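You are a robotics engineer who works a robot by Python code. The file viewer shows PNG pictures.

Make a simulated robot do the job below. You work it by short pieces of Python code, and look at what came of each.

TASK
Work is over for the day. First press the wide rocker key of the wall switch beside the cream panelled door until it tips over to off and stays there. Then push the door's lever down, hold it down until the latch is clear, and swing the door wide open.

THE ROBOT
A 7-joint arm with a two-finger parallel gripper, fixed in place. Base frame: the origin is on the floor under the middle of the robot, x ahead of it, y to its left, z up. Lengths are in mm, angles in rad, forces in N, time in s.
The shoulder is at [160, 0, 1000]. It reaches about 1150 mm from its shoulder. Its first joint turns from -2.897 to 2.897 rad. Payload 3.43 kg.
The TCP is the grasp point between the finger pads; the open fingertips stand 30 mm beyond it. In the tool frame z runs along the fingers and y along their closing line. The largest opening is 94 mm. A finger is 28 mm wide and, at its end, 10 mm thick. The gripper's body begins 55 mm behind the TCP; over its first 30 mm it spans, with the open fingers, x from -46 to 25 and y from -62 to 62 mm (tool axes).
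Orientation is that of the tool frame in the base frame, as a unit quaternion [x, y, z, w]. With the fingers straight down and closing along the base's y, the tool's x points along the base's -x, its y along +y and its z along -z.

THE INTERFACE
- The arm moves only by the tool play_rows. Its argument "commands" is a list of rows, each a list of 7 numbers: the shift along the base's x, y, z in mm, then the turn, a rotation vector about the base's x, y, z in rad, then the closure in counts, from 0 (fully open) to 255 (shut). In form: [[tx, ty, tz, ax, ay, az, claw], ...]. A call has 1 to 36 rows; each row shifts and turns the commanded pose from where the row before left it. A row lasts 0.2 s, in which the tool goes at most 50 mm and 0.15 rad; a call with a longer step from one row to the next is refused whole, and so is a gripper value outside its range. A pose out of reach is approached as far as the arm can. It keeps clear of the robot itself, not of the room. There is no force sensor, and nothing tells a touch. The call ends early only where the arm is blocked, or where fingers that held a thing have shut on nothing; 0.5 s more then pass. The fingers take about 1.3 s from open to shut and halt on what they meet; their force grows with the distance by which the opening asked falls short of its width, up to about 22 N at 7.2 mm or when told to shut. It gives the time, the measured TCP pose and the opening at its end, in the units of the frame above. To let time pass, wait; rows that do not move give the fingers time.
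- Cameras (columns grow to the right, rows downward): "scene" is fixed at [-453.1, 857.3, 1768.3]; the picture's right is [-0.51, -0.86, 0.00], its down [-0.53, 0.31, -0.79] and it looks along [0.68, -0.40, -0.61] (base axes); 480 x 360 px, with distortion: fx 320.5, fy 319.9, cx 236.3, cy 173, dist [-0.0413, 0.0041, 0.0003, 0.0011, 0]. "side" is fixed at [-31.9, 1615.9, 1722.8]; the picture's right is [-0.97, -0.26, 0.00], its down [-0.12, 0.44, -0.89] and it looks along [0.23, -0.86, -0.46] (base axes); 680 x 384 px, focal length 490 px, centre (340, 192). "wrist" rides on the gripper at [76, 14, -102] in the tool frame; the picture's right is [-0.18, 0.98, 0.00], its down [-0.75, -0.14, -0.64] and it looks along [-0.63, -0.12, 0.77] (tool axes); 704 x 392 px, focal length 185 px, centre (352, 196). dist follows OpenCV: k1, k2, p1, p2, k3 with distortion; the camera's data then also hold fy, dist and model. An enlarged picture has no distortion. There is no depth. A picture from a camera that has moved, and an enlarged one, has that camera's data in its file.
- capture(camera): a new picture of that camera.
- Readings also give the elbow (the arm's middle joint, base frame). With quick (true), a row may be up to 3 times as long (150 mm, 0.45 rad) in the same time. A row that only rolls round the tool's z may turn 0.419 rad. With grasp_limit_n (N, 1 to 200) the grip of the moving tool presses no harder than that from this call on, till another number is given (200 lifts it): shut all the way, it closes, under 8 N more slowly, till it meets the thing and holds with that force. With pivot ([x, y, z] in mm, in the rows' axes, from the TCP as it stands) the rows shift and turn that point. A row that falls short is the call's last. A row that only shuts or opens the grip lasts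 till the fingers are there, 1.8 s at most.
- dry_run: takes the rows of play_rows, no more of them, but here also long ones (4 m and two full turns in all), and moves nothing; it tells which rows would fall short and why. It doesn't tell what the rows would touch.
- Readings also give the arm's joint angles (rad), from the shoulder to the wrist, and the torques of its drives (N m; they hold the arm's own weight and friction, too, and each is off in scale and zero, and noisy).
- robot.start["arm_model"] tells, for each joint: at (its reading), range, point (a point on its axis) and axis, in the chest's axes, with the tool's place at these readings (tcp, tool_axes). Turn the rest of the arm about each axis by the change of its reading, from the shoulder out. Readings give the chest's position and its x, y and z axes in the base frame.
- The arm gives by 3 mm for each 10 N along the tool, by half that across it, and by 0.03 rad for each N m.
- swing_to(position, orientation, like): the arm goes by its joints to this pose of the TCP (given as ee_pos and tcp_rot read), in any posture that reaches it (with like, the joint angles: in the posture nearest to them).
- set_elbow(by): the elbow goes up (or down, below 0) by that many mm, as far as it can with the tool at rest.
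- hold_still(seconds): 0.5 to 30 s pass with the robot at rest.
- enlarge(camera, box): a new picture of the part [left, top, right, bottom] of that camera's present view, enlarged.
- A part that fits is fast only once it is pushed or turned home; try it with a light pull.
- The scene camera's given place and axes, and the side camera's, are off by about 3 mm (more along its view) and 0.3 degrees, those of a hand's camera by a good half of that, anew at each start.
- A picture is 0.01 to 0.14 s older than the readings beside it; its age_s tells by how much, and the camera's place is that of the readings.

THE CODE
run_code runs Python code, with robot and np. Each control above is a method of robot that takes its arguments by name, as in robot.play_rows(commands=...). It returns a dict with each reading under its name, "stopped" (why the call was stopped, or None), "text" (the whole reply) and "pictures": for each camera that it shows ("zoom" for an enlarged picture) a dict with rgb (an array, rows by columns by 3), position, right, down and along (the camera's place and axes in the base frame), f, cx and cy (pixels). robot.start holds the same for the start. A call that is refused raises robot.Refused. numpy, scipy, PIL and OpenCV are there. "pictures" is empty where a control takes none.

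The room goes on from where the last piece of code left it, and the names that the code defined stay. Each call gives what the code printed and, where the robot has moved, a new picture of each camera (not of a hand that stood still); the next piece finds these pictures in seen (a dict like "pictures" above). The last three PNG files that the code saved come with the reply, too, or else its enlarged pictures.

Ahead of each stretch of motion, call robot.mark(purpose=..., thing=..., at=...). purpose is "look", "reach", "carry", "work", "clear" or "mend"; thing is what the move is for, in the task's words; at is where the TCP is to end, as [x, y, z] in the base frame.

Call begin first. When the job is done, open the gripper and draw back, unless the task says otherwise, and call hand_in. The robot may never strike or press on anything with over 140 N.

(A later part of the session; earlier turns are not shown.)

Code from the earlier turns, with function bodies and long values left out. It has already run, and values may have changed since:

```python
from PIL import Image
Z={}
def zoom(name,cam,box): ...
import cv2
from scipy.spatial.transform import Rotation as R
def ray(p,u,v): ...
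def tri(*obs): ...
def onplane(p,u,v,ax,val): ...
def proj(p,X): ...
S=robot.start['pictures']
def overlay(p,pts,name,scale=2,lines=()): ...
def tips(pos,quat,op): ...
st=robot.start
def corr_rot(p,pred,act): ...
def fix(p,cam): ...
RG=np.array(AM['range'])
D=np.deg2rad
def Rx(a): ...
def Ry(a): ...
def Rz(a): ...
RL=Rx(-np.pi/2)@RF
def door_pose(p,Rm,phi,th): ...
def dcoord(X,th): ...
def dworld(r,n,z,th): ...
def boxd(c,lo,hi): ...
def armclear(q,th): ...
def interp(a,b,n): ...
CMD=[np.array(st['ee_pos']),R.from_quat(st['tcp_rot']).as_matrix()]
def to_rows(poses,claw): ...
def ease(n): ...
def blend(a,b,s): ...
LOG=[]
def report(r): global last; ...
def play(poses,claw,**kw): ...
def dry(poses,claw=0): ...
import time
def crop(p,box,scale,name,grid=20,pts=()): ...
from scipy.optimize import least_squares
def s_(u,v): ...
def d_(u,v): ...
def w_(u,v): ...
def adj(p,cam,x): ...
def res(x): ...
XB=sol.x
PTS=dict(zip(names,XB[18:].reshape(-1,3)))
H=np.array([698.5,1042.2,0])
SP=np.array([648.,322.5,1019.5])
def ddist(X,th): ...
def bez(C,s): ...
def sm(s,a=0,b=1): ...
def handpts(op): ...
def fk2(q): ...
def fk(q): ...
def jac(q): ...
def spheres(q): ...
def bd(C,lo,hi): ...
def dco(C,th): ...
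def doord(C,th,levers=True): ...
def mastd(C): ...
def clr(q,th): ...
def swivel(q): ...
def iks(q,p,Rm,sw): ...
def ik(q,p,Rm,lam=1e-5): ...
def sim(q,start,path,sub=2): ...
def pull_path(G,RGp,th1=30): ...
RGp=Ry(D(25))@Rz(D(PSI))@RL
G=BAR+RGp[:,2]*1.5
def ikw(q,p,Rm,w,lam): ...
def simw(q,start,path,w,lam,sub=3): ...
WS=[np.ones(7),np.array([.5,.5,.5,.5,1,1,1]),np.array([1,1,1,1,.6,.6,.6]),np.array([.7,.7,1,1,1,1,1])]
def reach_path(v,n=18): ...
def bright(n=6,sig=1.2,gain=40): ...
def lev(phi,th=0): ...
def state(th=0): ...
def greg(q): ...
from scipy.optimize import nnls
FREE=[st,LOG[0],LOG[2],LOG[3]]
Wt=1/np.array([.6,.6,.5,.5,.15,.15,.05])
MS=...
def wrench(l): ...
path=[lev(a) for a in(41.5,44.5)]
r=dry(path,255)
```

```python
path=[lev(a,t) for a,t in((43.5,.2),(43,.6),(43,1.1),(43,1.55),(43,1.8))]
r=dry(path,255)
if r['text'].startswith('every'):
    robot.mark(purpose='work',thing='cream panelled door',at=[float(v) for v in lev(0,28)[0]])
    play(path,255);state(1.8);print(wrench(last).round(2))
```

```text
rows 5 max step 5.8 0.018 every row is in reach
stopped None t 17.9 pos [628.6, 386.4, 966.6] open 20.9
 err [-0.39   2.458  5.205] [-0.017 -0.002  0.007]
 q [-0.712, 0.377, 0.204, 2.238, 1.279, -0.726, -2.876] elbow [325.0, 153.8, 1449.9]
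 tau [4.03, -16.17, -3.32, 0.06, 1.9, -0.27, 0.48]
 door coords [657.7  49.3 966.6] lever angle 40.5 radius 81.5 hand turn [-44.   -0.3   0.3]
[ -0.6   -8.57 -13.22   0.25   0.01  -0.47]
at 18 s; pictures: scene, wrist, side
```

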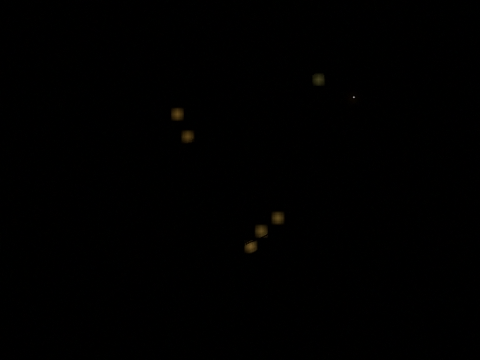

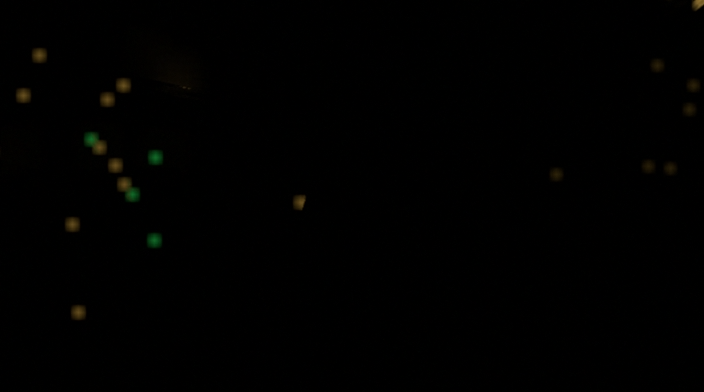

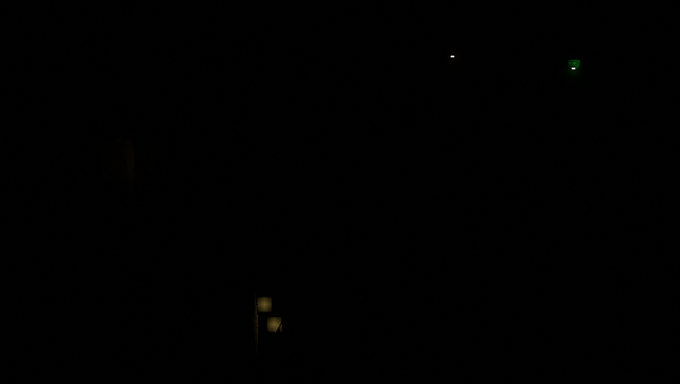

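```python
from scipy.optimize import minimize
TH1=27.
ths=1.8+(TH1-1.8)*ease(16)
pull=[lev(43*(1-sm(i,3,14)),t) for i,t in enumerate(ths)]
qn=np.array(last['joint angles']);Qp=sim(qn,tuple(CMD),pull,3)
for i,(q,t) in enumerate(zip(Qp,ths)):print(round(t,1),round(43*(1-sm(i,3,14))),q.round(2),round(np.rad2deg(swivel(q))),*clr(q,D(t)))
dry(pull,255)
E0=np.rad2deg(R.from_matrix(RGp@RL.T).as_euler('ZYX'));print(E0)
def dpose(c,th):return dworld(*c[:3],D(th)),Rz(D(c[3]-th))@Ry(D(c[4]))@Rx(D(c[5]))@RL
HP=handpts(55)
HPd=np.vstack([HP]+[[[sx*15,sy*40,z] for sx in(-1,1) for sy in(-1,1)] for z in(15,-10,-40)]+[[[x,y,z] for x in(-46,25,50) for y in(-30,0,30)] for z in(-55,-85,-120)])
def handclr(ps,th,body=False):
    P=HPd[HPd[:,2]<-50] if body else HPd
    return doord(ps[0]+P@ps[1].T,D(th)).min()
def contact_c(rel_yaw,pitch,roll,r,z,gap=0):
    Rm=Rz(D(rel_yaw))@Ry(D(pitch))@Rx(D(roll))@RL;T=HP[:4]@Rm.T
    up=np.array([0,-35,30.])@Rm.T
    return np.array([r+up[1],-48-gap+T[:,0].min(),z-up[2],rel_yaw,pitch,roll])
c0=np.r_[dcoord(G,0),E0];c1=np.r_[dcoord(G-RGp[:,2]*100,0),E0]
cE=contact_c(128,28,0,735,1190,gap=40);print(cE)
def round_path(C,n=22):return [dpose(bez(C,s),TH1) for s in(0.5*ease(n)+0.5*np.linspace(0,1,n+1)[1:])]
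C=[c0,c1,[790,190,1130,30,30,10],[970,60,1260,50,50,5],[930,-110,1240,95,55,0],[810,-160,1190,125,35,0],cE]
P=round_path(C);Q=sim(Qp[-1],pull[-1],P,3)
for ps,q in zip(P,Q):print(dcoord(ps[0],D(TH1)).round(),q.round(2),round(np.rad2deg(swivel(q))),*clr(q,D(TH1)),[round(handclr(ps,TH1+d)) for d in(-3,0,3)])
```

```text
2.1 43 [-0.71  0.38  0.21  2.25  1.26 -0.73 -2.83] -4 104.0 204.0
2.9 43 [-0.73  0.38  0.21  2.26  1.29 -0.75 -2.83] -5 104.0 200.0
4.1 43 [-0.75  0.38  0.22  2.27  1.33 -0.78 -2.83] -5 104.0 194.0
5.7 43 [-0.78  0.37  0.24  2.28  1.39 -0.82 -2.83] -5 104.0 186.0
7.6 42 [-0.81  0.36  0.26  2.29  1.45 -0.86 -2.8 ] -5 104.0 178.0
9.8 39 [-0.84  0.36  0.28  2.3   1.49 -0.9  -2.73] -6 104.0 168.0
12.0 35 [-0.88  0.35  0.31  2.31  1.52 -0.94 -2.64] -6 104.0 158.0
14.4 30 [-0.92  0.34  0.33  2.31  1.54 -0.99 -2.53] -6 104.0 148.0
16.8 24 [-0.96  0.34  0.35  2.31  1.56 -1.04 -2.41] -7 104.0 138.0
19.0 19 [-1.01  0.34  0.37  2.3   1.57 -1.1  -2.28] -7 104.0 129.0
21.2 13 [-1.05  0.35  0.39  2.29  1.58 -1.16 -2.17] -8 104.0 120.0
23.1 8 [-1.09  0.36  0.4   2.28  1.59 -1.22 -2.07] -8 104.0 113.0
24.7 4 [-1.13  0.37  0.41  2.26  1.6  -1.27 -2.  ] -9 102.0 107.0
25.9 1 [-1.15  0.38  0.42  2.25  1.62 -1.32 -1.95] -9 94.0 103.0
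26.7 0 [-1.17  0.39  0.42  2.23  1.63 -1.34 -1.93] -9 88.0 101.0
27.0 0 [-1.17  0.4   0.42  2.23  1.64 -1.35 -1.93] -9 85.0 100.0
rows 16 max step 28.1 0.11 every row is in reach
[30.399 21.91  12.348]
[ 768.821 -126.179 1173.181  128.      28.       0.   ]
[ 644.   61. 1024.] [-1.19  0.38  0.44  2.23  1.67 -1.37 -1.94] -9 95.0 94.0 [54, 20, -14]
[ 656.   75. 1032.] [-1.21  0.36  0.46  2.23  1.71 -1.38 -1.95] -9 108.0 87.0 [68, 34, 0]
[ 671.   89. 1044.] [-1.22  0.33  0.48  2.24  1.75 -1.39 -1.97] -9 123.0 81.0 [83, 48, 13]
[ 690.  101. 1058.] [-1.23  0.28  0.51  2.25  1.8  -1.39 -2.01] -8 143.0 79.0 [96, 60, 24]
[ 713.  111. 1075.] [-1.24  0.21  0.53  2.28  1.86 -1.36 -2.06] -6 161.0 60.0 [106, 69, 32]
[ 740.  115. 1095.] [-1.23  0.11  0.56  2.31  1.93 -1.31 -2.14] -4 162.0 41.0 [111, 73, 34]
[ 770.  112. 1116.] [-1.22 -0.01  0.57  2.35  2.   -1.23 -2.27] 0 159.0 24.0 [110, 70, 31]
[ 799.  102. 1138.] [-1.22 -0.16  0.54  2.39  2.09 -1.11 -2.45] 6 154.0 19.0 [102, 61, 20]
[ 827.   85. 1160.] [-1.24 -0.32  0.45  2.44  2.18 -0.99 -2.69] 11 147.0 32.0 [90, 51, 24]
[ 850.   62. 1179.] [-1.3  -0.46  0.3   2.47  2.26 -0.89 -2.97] 13 141.0 53.0 [79, 48, 25]
[ 868.   33. 1194.] [-1.4  -0.58  0.13  2.49  2.33 -0.83 -3.26] 8 137.0 74.0 [68, 45, 38]
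[ 879.    2. 1205.] [-1.52 -0.68 -0.06  2.5   2.37 -0.79 -3.54] -5 136.0 115.0 [61, 47, 45]
[ 881.  -29. 1211.] [-1.64 -0.77 -0.25  2.5   2.38 -0.77 -3.81] -27 138.0 167.0 [54, 49, 50]
[ 877.  -59. 1213.] [-1.77 -0.86 -0.42  2.48  2.38 -0.77 -4.04] -49 135.0 219.0 [47, 46, 57]
[ 866.  -85. 1211.] [-1.9  -0.94 -0.57  2.46  2.37 -0.77 -4.25] -64 131.0 269.0 [38, 40, 65]
[ 851. -106. 1206.] [-2.02 -1.03 -0.69  2.43  2.35 -0.77 -4.42] -75 129.0 314.0 [26, 38, 73]
[ 834. -121. 1200.] [-2.12 -1.11 -0.78  2.4   2.33 -0.77 -4.55] -82 128.0 331.0 [17, 40, 79]
[ 816. -130. 1192.] [-2.2  -1.18 -0.85  2.37  2.32 -0.77 -4.66] -87 126.0 334.0 [4, 43, 84]
[ 800. -134. 1186.] [-2.26 -1.23 -0.9   2.35  2.31 -0.76 -4.73] -90 124.0 337.0 [5, 45, 85]
[ 786. -134. 1180.] [-2.31 -1.27 -0.94  2.34  2.29 -0.74 -4.77] -92 120.0 338.0 [4, 44, 83]
[ 776. -131. 1176.] [-2.34 -1.29 -0.96  2.34  2.28 -0.72 -4.79] -92 115.0 339.0 [1, 40, 80]
[ 769. -126. 1173.] [-2.36 -1.3  -0.98  2.34  2.27 -0.69 -4.79] -92 110.0 339.0 [-3, 36, 75]
at 18 s; pictures: scene, wrist, side
```

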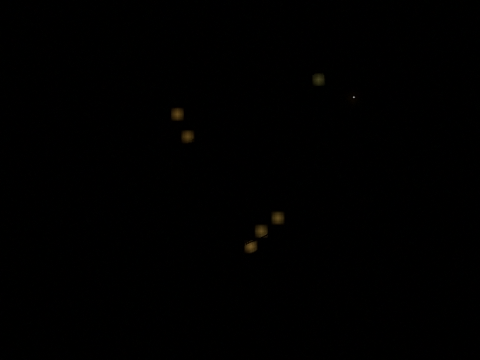

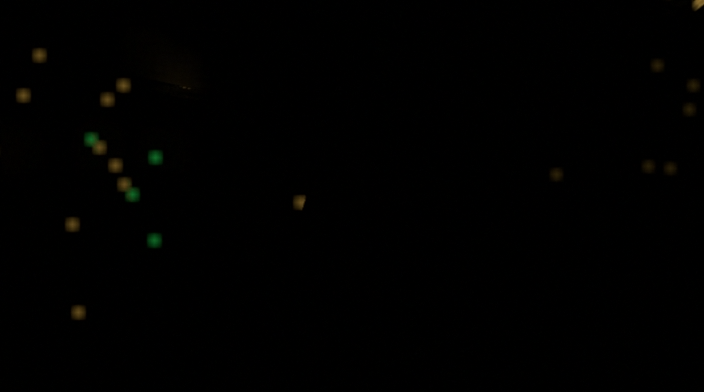

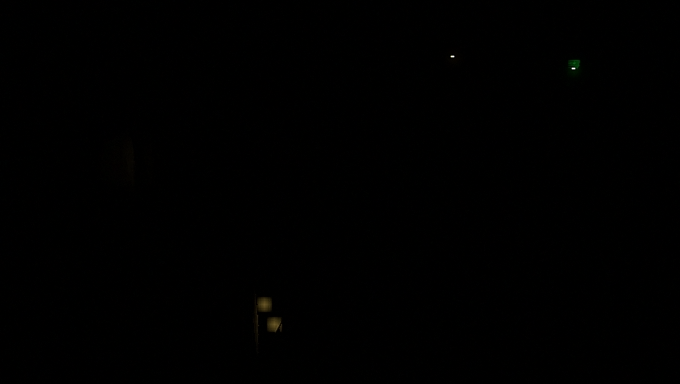

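```python
def Rx(a):c,s=np.cos(a),np.sin(a);return np.array([[1,0,0],[0,c,-s],[0,s,c]])
def Ry(a):c,s=np.cos(a),np.sin(a);return np.array([[c,0,s],[0,1,0],[-s,0,c]])
def Rz(a):c,s=np.cos(a),np.sin(a);return np.array([[c,-s,0],[s,c,0],[0,0,1]])
def hp(op):return np.vstack([handpts(op)]+[[[sx*15,sy*(op/2+13),z] for sx in(-1,1) for sy in(-1,1)] for z in(15,-10,-40)]+[[[x,y,z] for x in(-46,-10,25) for y in(-62,-30,0,30,62)] for z in(-55,-85,-120)])
HP0=hp(0);HP55=hp(55)
def contact_c(rel_yaw,pitch,roll,r,z,gap=0):
    Rm=Rz(D(rel_yaw))@Ry(D(pitch))@Rx(D(roll))@RL;T=HP0[:4]@Rm.T;up=Rm[:,2]*30
    return np.array([r+up[1],-46-gap+T[:,0].min(),z-up[2],rel_yaw,pitch,roll])
def simf(q,path,its=2):
    out=[];q=np.array(q,float)
    for p,Rm in path:
        for it in range(its):
            p1,R1,P,W=fk2(q);e=np.r_[(p-p1)/1000,cv2.Rodrigues(Rm@R1.T)[0].ravel()]
            J=np.vstack([np.cross(W,p1-P).T/1000,W.T]);JW=J*WS[2];q=q+JW.T@np.linalg.solve(JW@J.T+1e-5*np.eye(6),e)
        out.append(q)
    return np.array(out)
def make_pull(th1,n=16):
    ths=1.8+(th1-1.8)*ease(n);return [lev(43*(1-sm(i,3,n-2)),t) for i,t in enumerate(ths)],ths
SC=np.array([100,100,100,30,30,30.])
def unpack(x):
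    e=x[24:];cE=contact_c(e[0]*30,e[1]*30,e[2]*30,735,e[3]*100,gap=45)
    return [c0,c1]+list(x[:24].reshape(4,6)*SC)+[cE],e
def push_c(e,th1,t,gap=0):
    s=(t-th1)/(86-th1);return contact_c(e[0]*30+(175-e[0]*30)*s,e[1]*30+(20-e[1]*30)*s,e[2]*30,735,e[3]*100,gap)
def evalx(x,th1,qs,show=False):
    C,e=unpack(x);P=[dpose(bez(C,s),th1) for s in np.linspace(0,1,25)[1:]];T=list(np.linspace(th1,86,13))
    P2=[dpose(push_c(e,th1,t),t) for t in T];Q=simf(qs,P+P2);T=[th1]*24+T
    dq=np.diff(np.vstack([qs,Q]),axis=0)*np.array([1,1.5,1,1,.6,.6,.4]);dp=np.diff([lev(0,th1)[0]]+[p for p,_ in P],axis=0)/200
    out=list(dq.ravel())+list(dp.ravel())+list(np.diff(dp,axis=0).ravel()*2)
    for i,(ps,q,t) in enumerate(zip(P+P2,Q,T)):
        Cs,rs=spheres(q);dd=(doord(Cs,D(t))-rs).min();dm=(mastd(Cs)-rs).min();hx=ps[0]+(HP55 if i<10 else HP0)@ps[1].T
        dh=doord(hx,D(t)).min() if i<24 else doord(hx[HP0[:,2]<-50],D(t)).min();dw=684-max((Cs[:,0]+rs).max(),hx[:,0].max())
        need=0 if i<3 else 55 if i<21 else 40 if i<24 else 22
        out+=[max(0,50-dd)/30,max(0,55-dm)/30,max(0,need-dh)/20,max(0,60-dw)/30,max(0,q[3]-2.49)*20]+list(np.maximum(0,np.maximum(RG[:,0]+.2-q,q-RG[:,1]+.2))[[0,1,2,4,5,6]]*5)
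        if show:print(round(t),dcoord(ps[0],D(t)).round(),q.round(2),round(np.rad2deg(swivel(q))),'door',round(dd),'mast',round(dm),'hand',round(dh),'wall',round(dw))
    out+=[max(0,11.5-e[3])*3]
    return np.array(out)
x0=np.r_[(np.array([[790,170,1130,20,30,20],[940,40,1200,30,40,50],[930,-150,1200,70,45,80],[820,-190,1190,125,35,90]])/SC).ravel(),138/30,25/30,3,11.9]
RES={}
for th1 in(24,30):
    t0=time.time();pl,ths=make_pull(th1);qs=simf(qn,pl,3)[-1]
    s=least_squares(evalx,x0,args=(th1,qs),max_nfev=25,diff_step=1e-4);RES[th1]=s.x
    print(th1,'cost',s.cost,time.time()-t0);print(np.array(unpack(s.x)[0]).round());evalx(s.x,th1,qs,True)
```

```text
9  2.31  1.57 -1.29 -1.93] -7 door 120 mast 93 hand 25 wall 268
24 [ 672.   78. 1053.] [-1.2   0.26  0.41  2.35  1.57 -1.32 -1.92] -6 door 132 mast 87 hand 38 wall 288
24 [ 694.   86. 1076.] [-1.22  0.2   0.42  2.4   1.57 -1.34 -1.88] -5 door 140 mast 86 hand 47 wall 305
24 [ 716.   93. 1100.] [-1.24  0.12  0.44  2.44  1.57 -1.35 -1.81] -3 door 145 mast 68 hand 53 wall 320
24 [ 737.   97. 1122.] [-1.25  0.05  0.45  2.47  1.58 -1.35 -1.71] -1 door 150 mast 55 hand 56 wall 333
24 [ 758.   99. 1142.] [-1.26 -0.03  0.47  2.48  1.62 -1.33 -1.61] 1 door 155 mast 49 hand 57 wall 343
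24 [ 777.   99. 1158.] [-1.26 -0.11  0.47  2.49  1.68 -1.3  -1.52] 3 door 160 mast 45 hand 56 wall 351
24 [ 794.   96. 1172.] [-1.27 -0.19  0.46  2.5   1.74 -1.26 -1.45] 6 door 162 mast 46 hand 56 wall 354
24 [ 811.   89. 1183.] [-1.28 -0.26  0.43  2.49  1.82 -1.21 -1.43] 8 door 162 mast 49 hand 54 wall 354
24 [ 827.   79. 1193.] [-1.29 -0.34  0.38  2.49  1.9  -1.15 -1.45] 10 door 159 mast 54 hand 56 wall 350
24 [ 842.   65. 1200.] [-1.31 -0.42  0.3   2.49  1.98 -1.09 -1.53] 11 door 153 mast 60 hand 58 wall 353
24 [ 855.   48. 1207.] [-1.36 -0.49  0.2   2.49  2.06 -1.03 -1.65] 9 door 146 mast 72 hand 57 wall 343
24 [ 867.   29. 1214.] [-1.43 -0.57  0.08  2.49  2.11 -0.99 -1.82] 5 door 140 mast 85 hand 57 wall 331
24 [ 877.    7. 1221.] [-1.52 -0.65 -0.07  2.48  2.16 -0.96 -2.02] -5 door 136 mast 112 hand 62 wall 316
24 [ 883.  -16. 1228.] [-1.63 -0.73 -0.22  2.47  2.2  -0.95 -2.23] -21 door 136 mast 151 hand 68 wall 300
24 [ 886.  -38. 1235.] [-1.76 -0.83 -0.36  2.44  2.23 -0.95 -2.43] -43 door 139 mast 196 hand 71 wall 277
24 [ 884.  -59. 1243.] [-1.89 -0.93 -0.48  2.4   2.26 -0.97 -2.6 ] -63 door 141 mast 246 hand 70 wall 248
24 [ 878.  -78. 1251.] [-2.02 -1.03 -0.57  2.34  2.31 -1.   -2.74] -79 door 138 mast 298 hand 66 wall 218
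24 [ 865.  -93. 1259.] [-2.14 -1.12 -0.65  2.27  2.38 -1.04 -2.81] -90 door 133 mast 332 hand 59 wall 186
24 [ 847. -104. 1267.] [-2.25 -1.19 -0.72  2.19  2.47 -1.07 -2.84] -96 door 127 mast 335 hand 49 wall 139
24 [ 824. -111. 1275.] [-2.35 -1.22 -0.79  2.1   2.57 -1.1  -2.81] -99 door 120 mast 337 hand 39 wall 102
24 [ 799. -115. 1282.] [-2.44 -1.24 -0.85  2.02  2.66 -1.12 -2.77] -99 door 115 mast 337 hand 37 wall 74
24 [ 773. -117. 1289.] [-2.51 -1.26 -0.89  1.97  2.69 -1.11 -2.76] -100 door 112 mast 337 hand 34 wall 48
24 [ 752. -121. 1297.] [-2.55 -1.3  -0.87  1.96  2.6  -1.04 -2.86] -103 door 112 mast 337 hand 39 wall 35
24 [ 752.  -76. 1297.] [-2.56 -1.26 -0.86  2.03  2.6  -0.95 -2.8 ] -100 door 68 mast 336 hand 27 wall 42
29 [ 751.  -76. 1296.] [-2.54 -1.16 -0.85  2.13  2.6  -0.78 -2.69] -91 door 70 mast 333 hand 29 wall 61
34 [ 750.  -77. 1296.] [-2.53 -1.03 -0.84  2.2   2.59 -0.61 -2.57] -79 door 72 mast 297 hand 31 wall 89
40 [ 749.  -77. 1296.] [-2.52 -0.86 -0.82  2.24  2.6  -0.43 -2.46] -63 door 74 mast 238 hand 33 wall 132
45 [ 747.  -77. 1296.] [-2.51 -0.68 -0.8   2.24  2.62 -0.28 -2.35] -46 door 77 mast 189 hand 35 wall 189
50 [ 746.  -77. 1295.] [-2.49 -0.49 -0.78  2.21  2.66 -0.15 -2.26] -30 door 79 mast 135 hand 36 wall 256
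55 [ 745.  -77. 1295.] [-2.47 -0.31 -0.75  2.15  2.71 -0.07 -2.19] -17 door 82 mast 100 hand 39 wall 325
60 [ 744.  -78. 1295.] [-2.47 -0.14 -0.74  2.05  2.76 -0.02 -2.13] -7 door 84 mast 62 hand 41 wall 390
65 [ 743.  -78. 1295.] [-2.15  0.02 -0.43  1.93  2.74 -0.   -2.  ] 1 door 88 mast 22 hand 44 wall 449
70 [ 741.  -79. 1294.] [-2.42  0.12 -0.7   1.8   2.67 -0.01 -1.83] 5 door 109 mast -6 hand 46 wall 477
76 [ 740.  -79. 1294.] [-2.22  0.29 -0.52  1.62  2.7  -0.06 -1.8 ] 10 door 95 mast -32 hand 48 wall 486
81 [ 739.  -80. 1294.] [-2.14  0.44 -0.46  1.42  2.74 -0.14 -1.78] 12 door 92 mast -67 hand 50 wall 491
86 [ 737.  -80. 1294.] [-2.07  0.59 -0.4   1.18  2.77 -0.23 -1.78] 14 door 93 mast -63 hand 52 wall 494
30 cost 3.05787771188089 14.638621091842651
[[ 636.   49. 1018.   30.   22.   12.]
 [ 683.  129. 1055.   30.   22.   12.]
 [ 906.  162.  994.  299.    5.  327.]
 [ 773.  -12.  839. -424.  279. -185.]
 [1016.   19. 1652.  513. -163.  408.]
 [ 862. -186. 1366.  -73.   41.  125.]
 [ 740. -125. 1417.  168.  -25.   65.]]
30 [ 652.   67. 1024.] [-1.32  0.39  0.38  2.2   1.7  -1.37 -1.83] -8 door 92 mast 70 hand 26 wall 327
30 [ 673.   82. 1027.] [-1.32  0.32  0.41  2.31  1.6  -1.27 -1.56] -7 door 116 mast 65 hand 39 wall 349
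30 [ 696.   93. 1026.] [-1.29  0.24  0.46  2.4   1.5  -1.12 -1.27] -6 door 113 mast 69 hand 49 wall 368
30 [ 720.  100. 1024.] [-1.25  0.16  0.5   2.47  1.49 -0.97 -1.02] -5 door 109 mast 62 hand 57 wall 383
30 [ 743.  102. 1022.] [-1.21  0.08  0.53  2.49  1.58 -0.82 -0.89] -3 door 108 mast 57 hand 61 wall 396
30 [ 765.  101. 1023.] [-1.19  0.02  0.53  2.49  1.81 -0.71 -0.89] -1 door 108 mast 52 hand 53 wall 409
30 [ 784.   95. 1028.] [-1.17 -0.04  0.52  2.47  2.09 -0.68 -0.98] 1 door 106 mast 52 hand 54 wall 419
30 [ 803.   87. 1039.] [-1.16 -0.09  0.49  2.45  2.36 -0.7  -1.08] 3 door 102 mast 51 hand 55 wall 428
30 [ 819.   76. 1057.] [-1.16 -0.15  0.45  2.44  2.54 -0.75 -1.14] 5 door 97 mast 54 hand 64 wall 432
30 [ 834.   63. 1081.] [-1.16 -0.23  0.41  2.43  2.64 -0.8  -1.16] 7 door 95 mast 54 hand 65 wall 430
30 [ 847.   48. 1111.] [-1.16 -0.32  0.38  2.42  2.68 -0.85 -1.17] 9 door 97 mast 54 hand 53 wall 424
30 [ 858.   32. 1148.] [-1.15 -0.43  0.35  2.43  2.66 -0.85 -1.18] 13 door 106 mast 54 hand 53 wall 414
30 [ 868.   15. 1188.] [-1.15 -0.56  0.3   2.44  2.62 -0.79 -1.21] 17 door 121 mast 58 hand 57 wall 404
30 [ 876.   -3. 1230.] [-1.18 -0.69  0.21  2.46  2.57 -0.66 -1.25] 18 door 139 mast 72 hand 62 wall 392
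30 [ 881.  -22. 1273.] [-1.27 -0.8   0.06  2.48  2.53 -0.48 -1.3 ] 8 door 157 mast 117 hand 65 wall 379
30 [ 883.  -41. 1313.] [-1.4  -0.88 -0.12  2.49  2.5  -0.29 -1.35] -22 door 167 mast 172 hand 66 wall 357
30 [ 881.  -60. 1348.] [-1.55 -0.94 -0.28  2.48  2.47 -0.15 -1.41] -53 door 170 mast 211 hand 66 wall 330
30 [ 875.  -79. 1377.] [-1.67 -0.98 -0.4   2.46  2.41 -0.03 -1.46] -66 door 169 mast 239 hand 66 wall 303
30 [ 864.  -96. 1397.] [-1.7  -0.98 -0.47  2.43  2.34  0.07 -1.54] -68 door 164 mast 261 hand 60 wall 276
30 [ 848. -112. 1409.] [-1.63 -0.91 -0.51  2.41  2.25  0.19 -1.64] -61 door 156 mast 276 hand 55 wall 249
30 [ 826. -125. 1413.] [-1.51 -0.81 -0.52  2.39  2.14  0.33 -1.82] -49 door 143 mast 290 hand 52 wall 226
30 [ 800. -133. 1412.] [-1.47 -0.7  -0.58  2.36  2.    0.49 -2.06] -42 door 130 mast 288 hand 57 wall 208
30 [ 771. -134. 1411.] [-1.65 -0.61 -0.82  2.27  1.75  0.8  -2.29] -40 door 126 mast 289 hand 56 wall 178
30 [ 740. -125. 1417.] [-2.3  -0.56 -1.39  2.03  1.49  1.46 -2.4 ] -40 door 132 mast 296 hand 39 wall 58
30 [ 740.  -80. 1417.] [-2.3  -0.53 -1.34  2.07  1.55  1.42 -2.45] -38 door 88 mast 293 hand 48 wall 95
35 [ 740.  -80. 1419.] [-2.17 -0.45 -1.16  2.13  1.64  1.32 -2.5 ] -32 door 91 mast 286 hand 53 wall 155
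39 [ 740.  -80. 1420.] [-2.06 -0.4  -0.96  2.17  1.73  1.18 -2.54] -27 door 94 mast 278 hand 57 wall 215
44 [ 740.  -79. 1422.] [-2.   -0.37 -0.78  2.17  1.83  1.02 -2.58] -21 door 95 mast 230 hand 61 wall 273
49 [ 740.  -79. 1424.] [-1.96 -0.32 -0.62  2.15  1.93  0.85 -2.62] -16 door 96 mast 193 hand 65 wall 330
53 [ 740.  -78. 1426.] [-1.95 -0.26 -0.5   2.09  2.03  0.68 -2.65] -10 door 97 mast 148 hand 68 wall 385
58 [ 739.  -77. 1428.] [-1.94 -0.18 -0.39  2.01  2.12  0.52 -2.69] -6 door 97 mast 105 hand 72 wall 404
63 [ 739.  -78. 1430.] [-1.94 -0.09 -0.32  1.9   2.2   0.35 -2.7 ] -2 door 98 mast 68 hand 74 wall 423
67 [ 739.  -78. 1432.] [-1.96  0.02 -0.27  1.76  2.2   0.19 -2.66] 0 door 98 mast 42 hand 73 wall 445
72 [ 738.  -78. 1434.] [-1.65  0.12  0.11  1.59  1.97 -0.   -2.43] -1 door 101 mast 36 hand 71 wall 451
77 [ 738.  -79. 1436.] [-1.16  0.27  0.88  1.46  1.71 -0.35 -2.37] -16 door 126 mast 50 hand 69 wall 406
81 [ 738.  -79. 1438.] [-1.3   0.52  0.9   1.14  1.85 -0.6  -2.64] -29 door 97 mast 72 hand 64 wall 404
86 [ 737.  -80. 1440.] [-1.49  0.7   0.88  0.78  1.87 -0.8  -2.83] -37 door 94 mast 40 hand 59 wall 446
at 18 s; pictures: none, as the robot has not moved
```

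```python
TH1=29.
pull,ths=make_pull(TH1,17)
Qp=simf(qn,pull,4);print(Qp[-1].round(2),[tuple(map(int,clr(q,D(t)))) for q,t in zip(Qp,ths)][-4:])
r=dry(pull,255)
if r['text'].startswith('every'):
    robot.mark(purpose='work',thing='cream panelled door',at=[float(v) for v in pull[-1][0]])
    play(pull,255);state(TH1);print(wrench(last).round(2));qn=np.array(last['joint angles']);print(clr(qn,D(TH1)),np.rad2deg(swivel(qn)))
    bright()
```

```text
[-1.27  0.41  0.37  2.18  1.71 -1.38 -1.94] [(93, 92), (85, 88), (80, 85), (78, 85)]
rows 17 max step 28.4 0.102 every row is in reach
stopped None t 21.7 pos [346.8, 507.6, 1018.4] open 21.7
 err [-0.44  -1.567  0.76 ] [-0.025  0.011  0.004]
 q [-1.211, 0.415, 0.433, 2.178, 1.71, -1.396, -1.969] elbow [224.4, 228.0, 1438.7]
 tau [0.61, -25.32, 1.06, -9.35, -1.32, -1.54, 0.49]
 door coords [ 638.1   48.4 1018.4] lever angle 0.8 radius 81.6 hand turn [-1.6 -0.2  0.2]
[ 1.51  3.01  0.9   0.36 -0.54 -0.45]
(np.float64(72.0), np.float64(95.0)) -9.916252194223931
at 22 s; pictures: scene, wrist, side, d_scene.png, d_side.png, d_wrist.png
```

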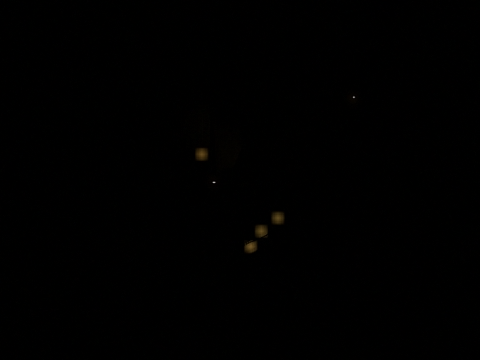

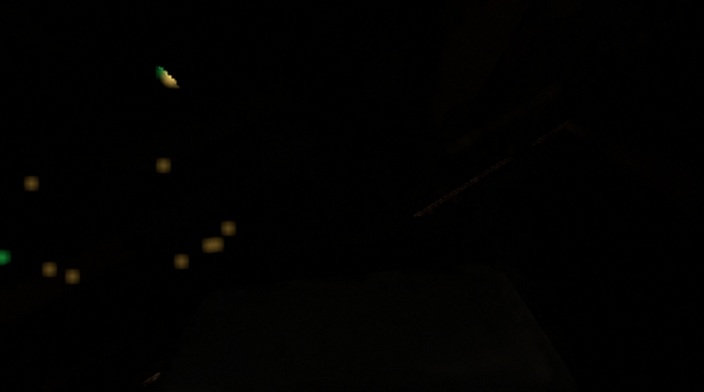

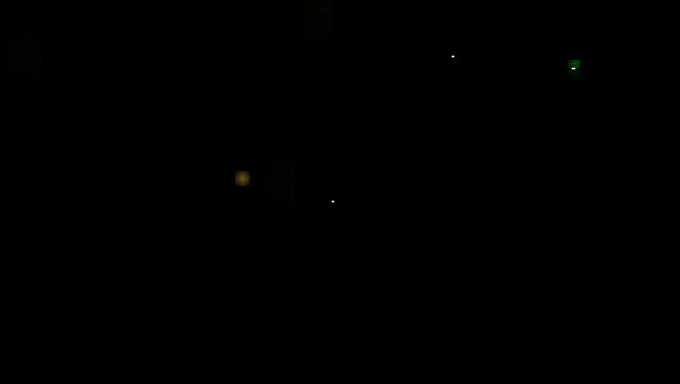

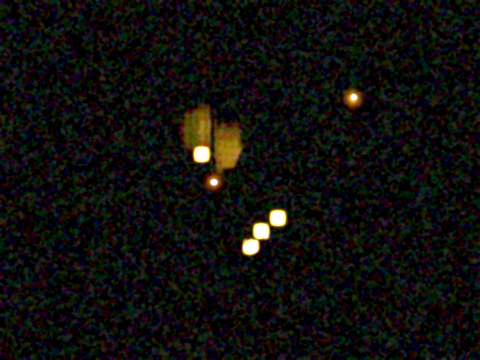

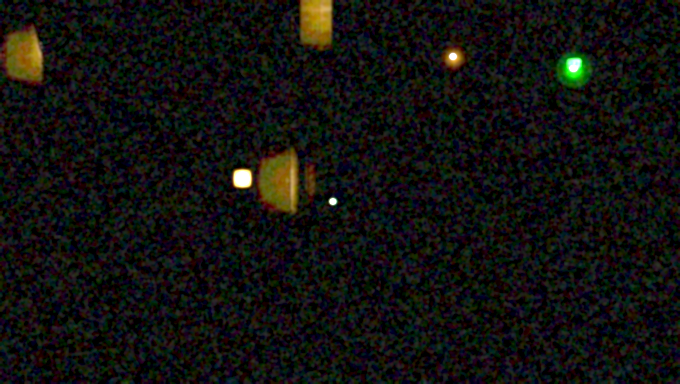

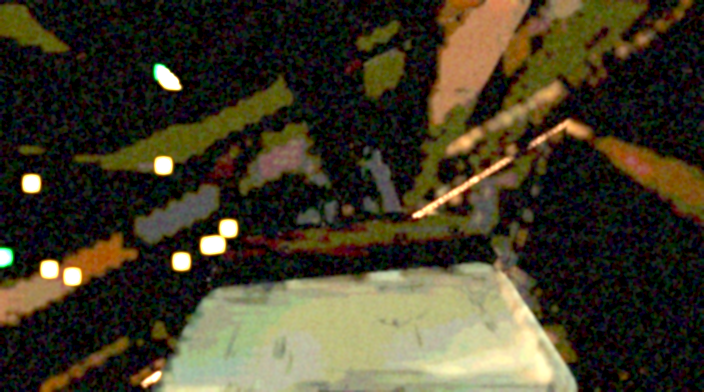

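```python
rng=np.random.default_rng(0)
def stack(cam,box,n,size,scale=3,cap=6):
    base=dict(S[cam]) if cam!='wrist' else dict(robot.capture(camera='wrist')['pictures']['wrist'])
    base.pop('dist',None);base.pop('fy',None)
    base.update(f=base['f']*scale,cx=(base['cx']-box[0])*scale,cy=(base['cy']-box[1])*scale)
    W_,H_=(box[2]-box[0])*scale,(box[3]-box[1])*scale;acc=np.zeros((H_,W_));cnt=np.zeros((H_,W_))
    hh,ww=S[cam]['rgb'].shape[:2];t0=time.time()
    for i in range(n):
        w=int(size*rng.uniform(.85,1.15));h=int(w*hh/ww);l=int(np.clip(rng.integers(box[0]-w//3,max(box[2]-2*w//3,box[0])),0,ww-w));t=int(np.clip(rng.integers(box[1]-h//3,max(box[3]-2*h//3,box[1])),0,hh-h))
        p=robot.enlarge(camera=cam,box=[l,t,l+w,t+h])['pictures']['zoom'];k=base['f']/p['f']
        g=np.minimum(cv2.GaussianBlur(p['rgb'].astype(np.float32).mean(2),(0,0),max(.7,.6/k)),cap)
        M=np.array([[k,0,base['cx']-k*p['cx']],[0,k,base['cy']-k*p['cy']]])
        acc+=cv2.warpAffine(g,M,(W_,H_));cnt+=cv2.warpAffine(np.ones_like(g),M,(W_,H_))
        if time.time()-t0>50:break
    m=acc/np.maximum(cnt,1e-3);m=np.maximum(m-np.percentile(m[cnt>.9],10),0);m=np.sqrt(m/np.percentile(m,99.5))
    base['rgb']=np.repeat(np.clip(m*255,0,255).astype('uint8')[:,:,None],3,2);print(cam,i+1,'pictures',round(time.time()-t0,1),'s')
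    return adj(base,cam,XB)
def edge_pts(th):return [dworld(781.6,-6,z,D(th)) for z in range(100,2000,100)]
s1=stack('scene',[140,0,300,240],40,130);overlay(s1,edge_pts(TH1),'s1',1)
s2=stack('side',[200,0,400,280],40,200);overlay(s2,edge_pts(TH1),'s2',1)
```

```text
scene 40 pictures 13.4 s
side 40 pictures 14.9 s
at 22 s; pictures: s1.png, s2.png
```

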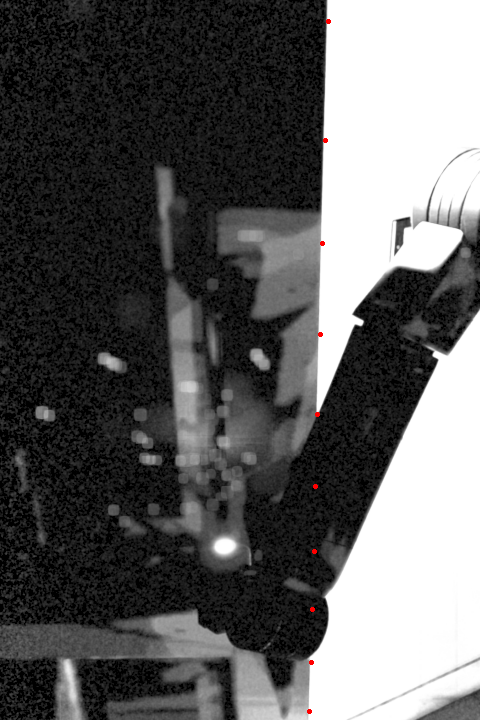

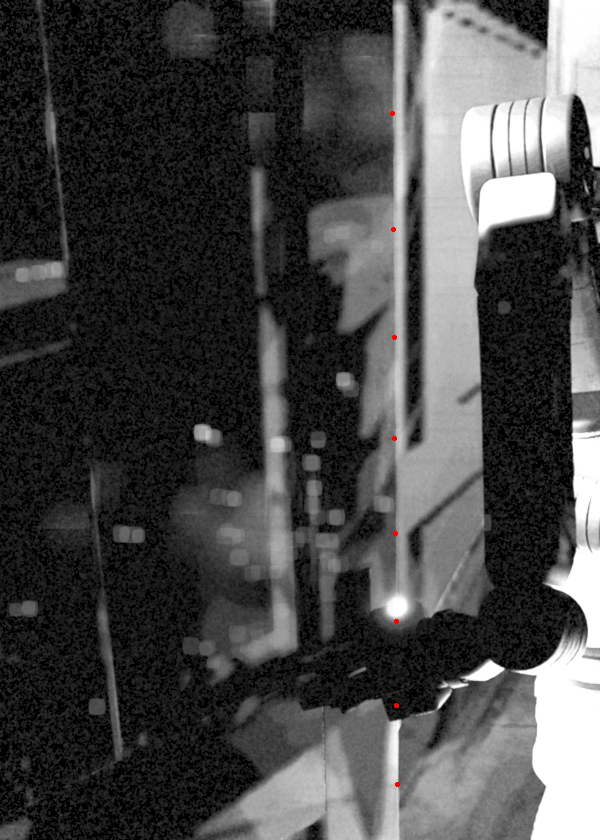

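```python
def snap(gamma=0.5,scale=2):
    for cam in('scene','side','wrist'):
        p=robot.capture(camera=cam)['pictures'][cam];Z['now_'+cam]=p;print(cam,p['rgb'].mean().round(2))
        im=Image.fromarray(((p['rgb']/255.)**gamma*255).astype('uint8'));im.resize((im.width*scale,im.height*scale),Image.LANCZOS).save('n_'+cam+'.png')
snap()
```

```text
scene 0.4
side 0.35
wrist 1.14
at 22 s; pictures: n_scene.png, n_side.png, n_wrist.png
```

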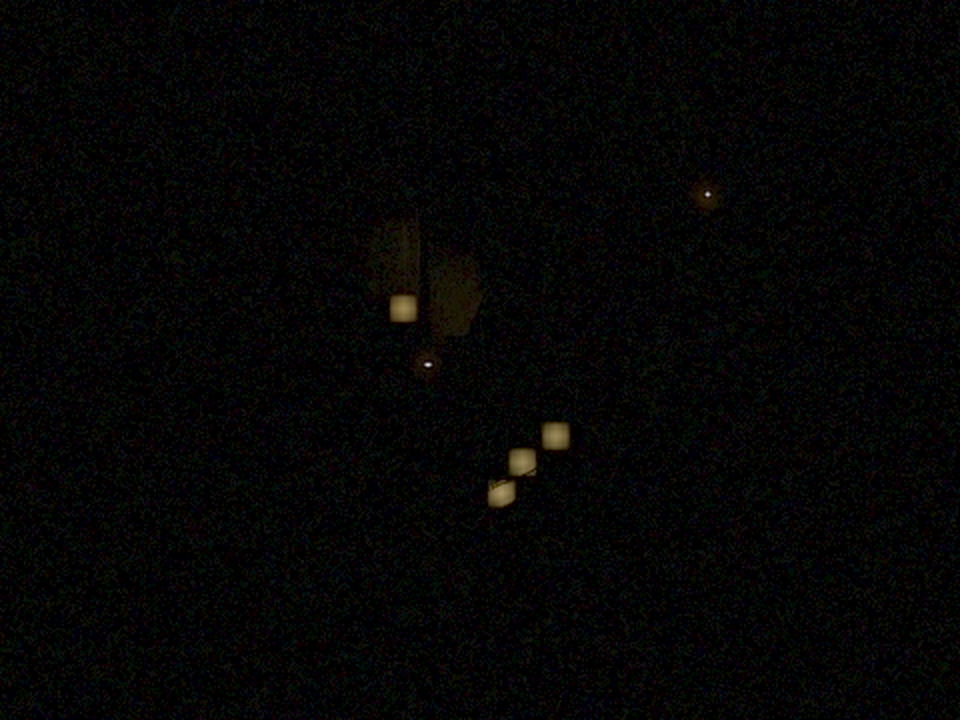

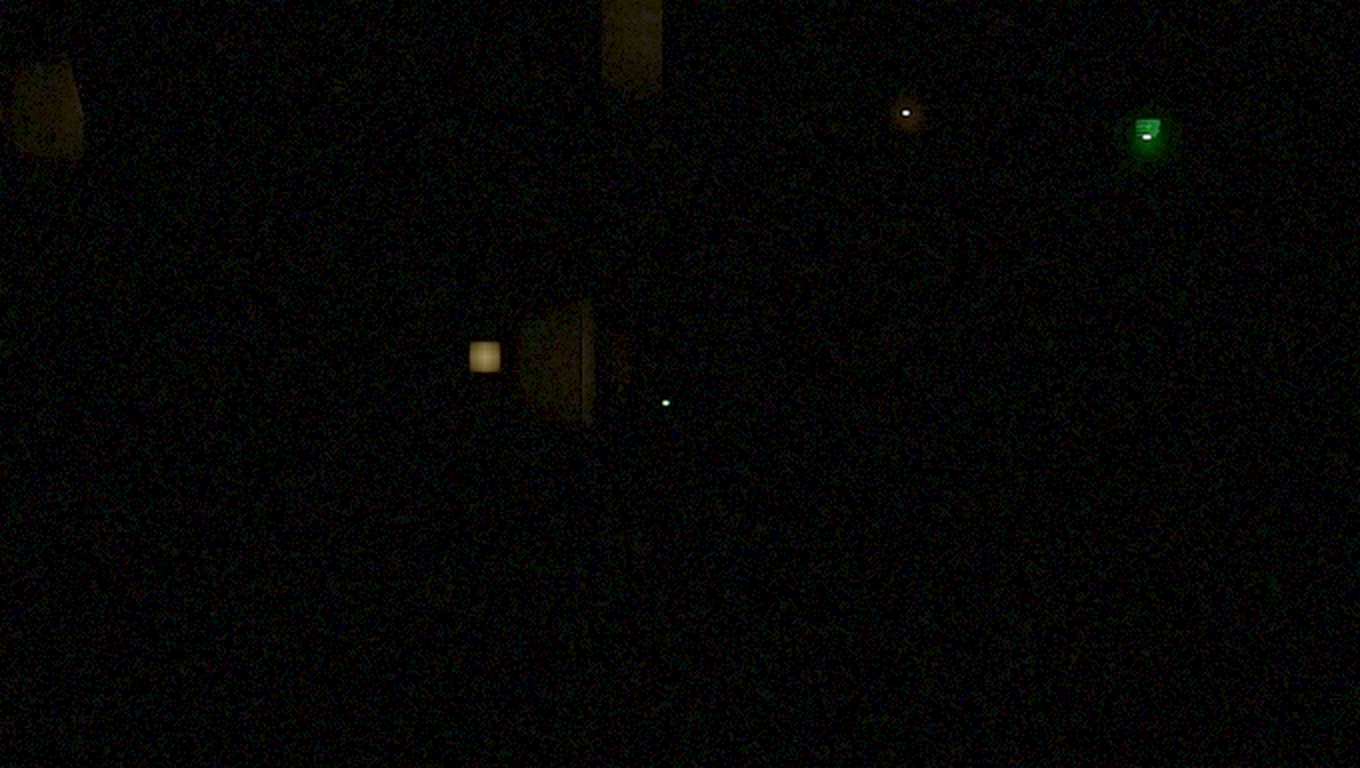

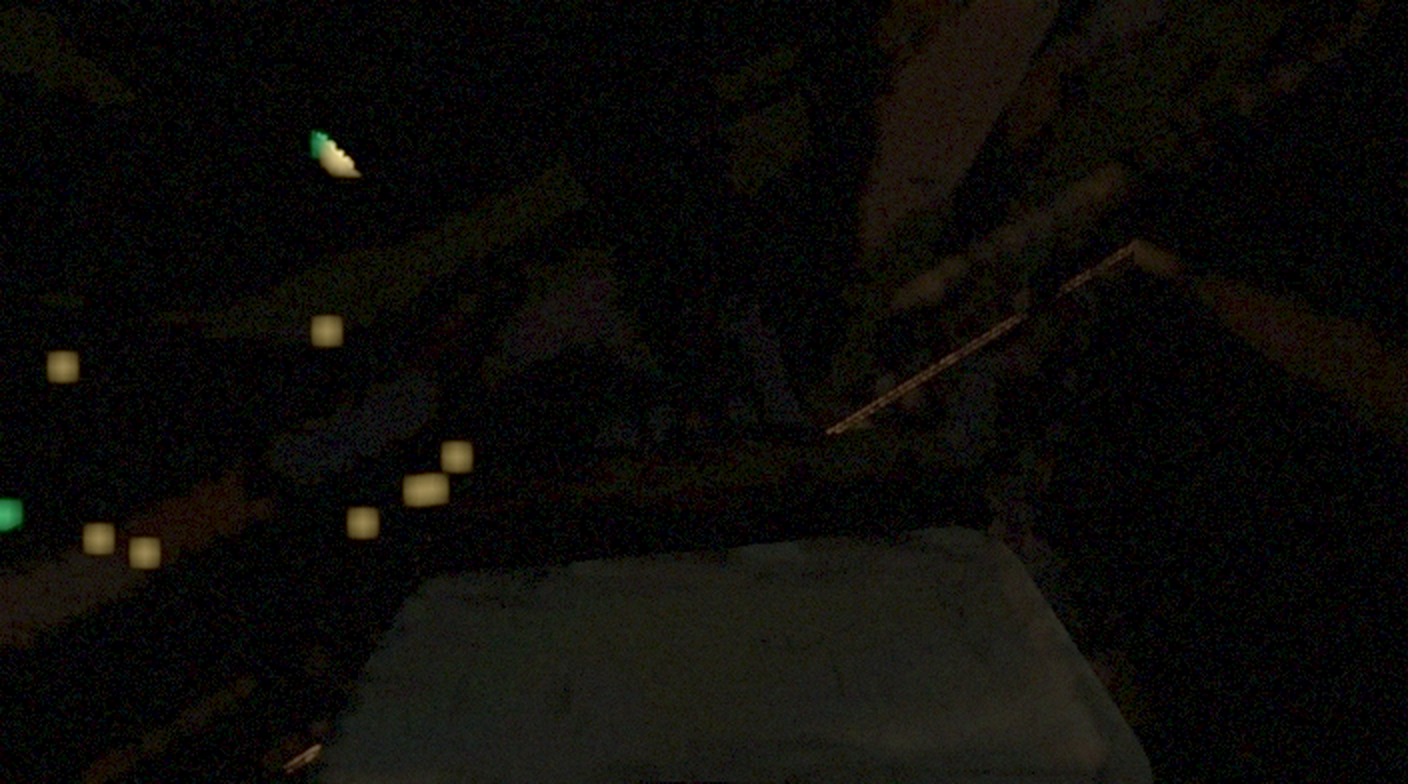

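```python
def zg(name,cam,box,pts=(),gamma=.5,scale=2,n=3):
    ps=[robot.enlarge(camera=cam,box=box)['pictures']['zoom'] for i in range(n)];p=dict(ps[0]);m=np.mean([x['rgb'].astype(float) for x in ps],0)
    print(name,'mean',m.mean().round(1),'p99',np.percentile(m,99).round(1))
    p['rgb']=(np.clip(m/max(np.percentile(m,99.5),8),0,1)**gamma*255).astype('uint8');p=adj(p,cam,XB);Z[name]=p;overlay(p,pts,name,scale);return p
zg('z1','scene',[0,0,480,360],edge_pts(TH1));zg('z2','side',[0,0,680,384],edge_pts(TH1));zg('z3','scene',[258,60,308,98],[PTS[k] for k in('kTL','kBL')]);
```

```text
z1 mean 0.3 p99 1.3
z2 mean 0.3 p99 1.3
z3 mean 19.2 p99 141.3
at 22 s; pictures: z1.png, z2.png, z3.png
```

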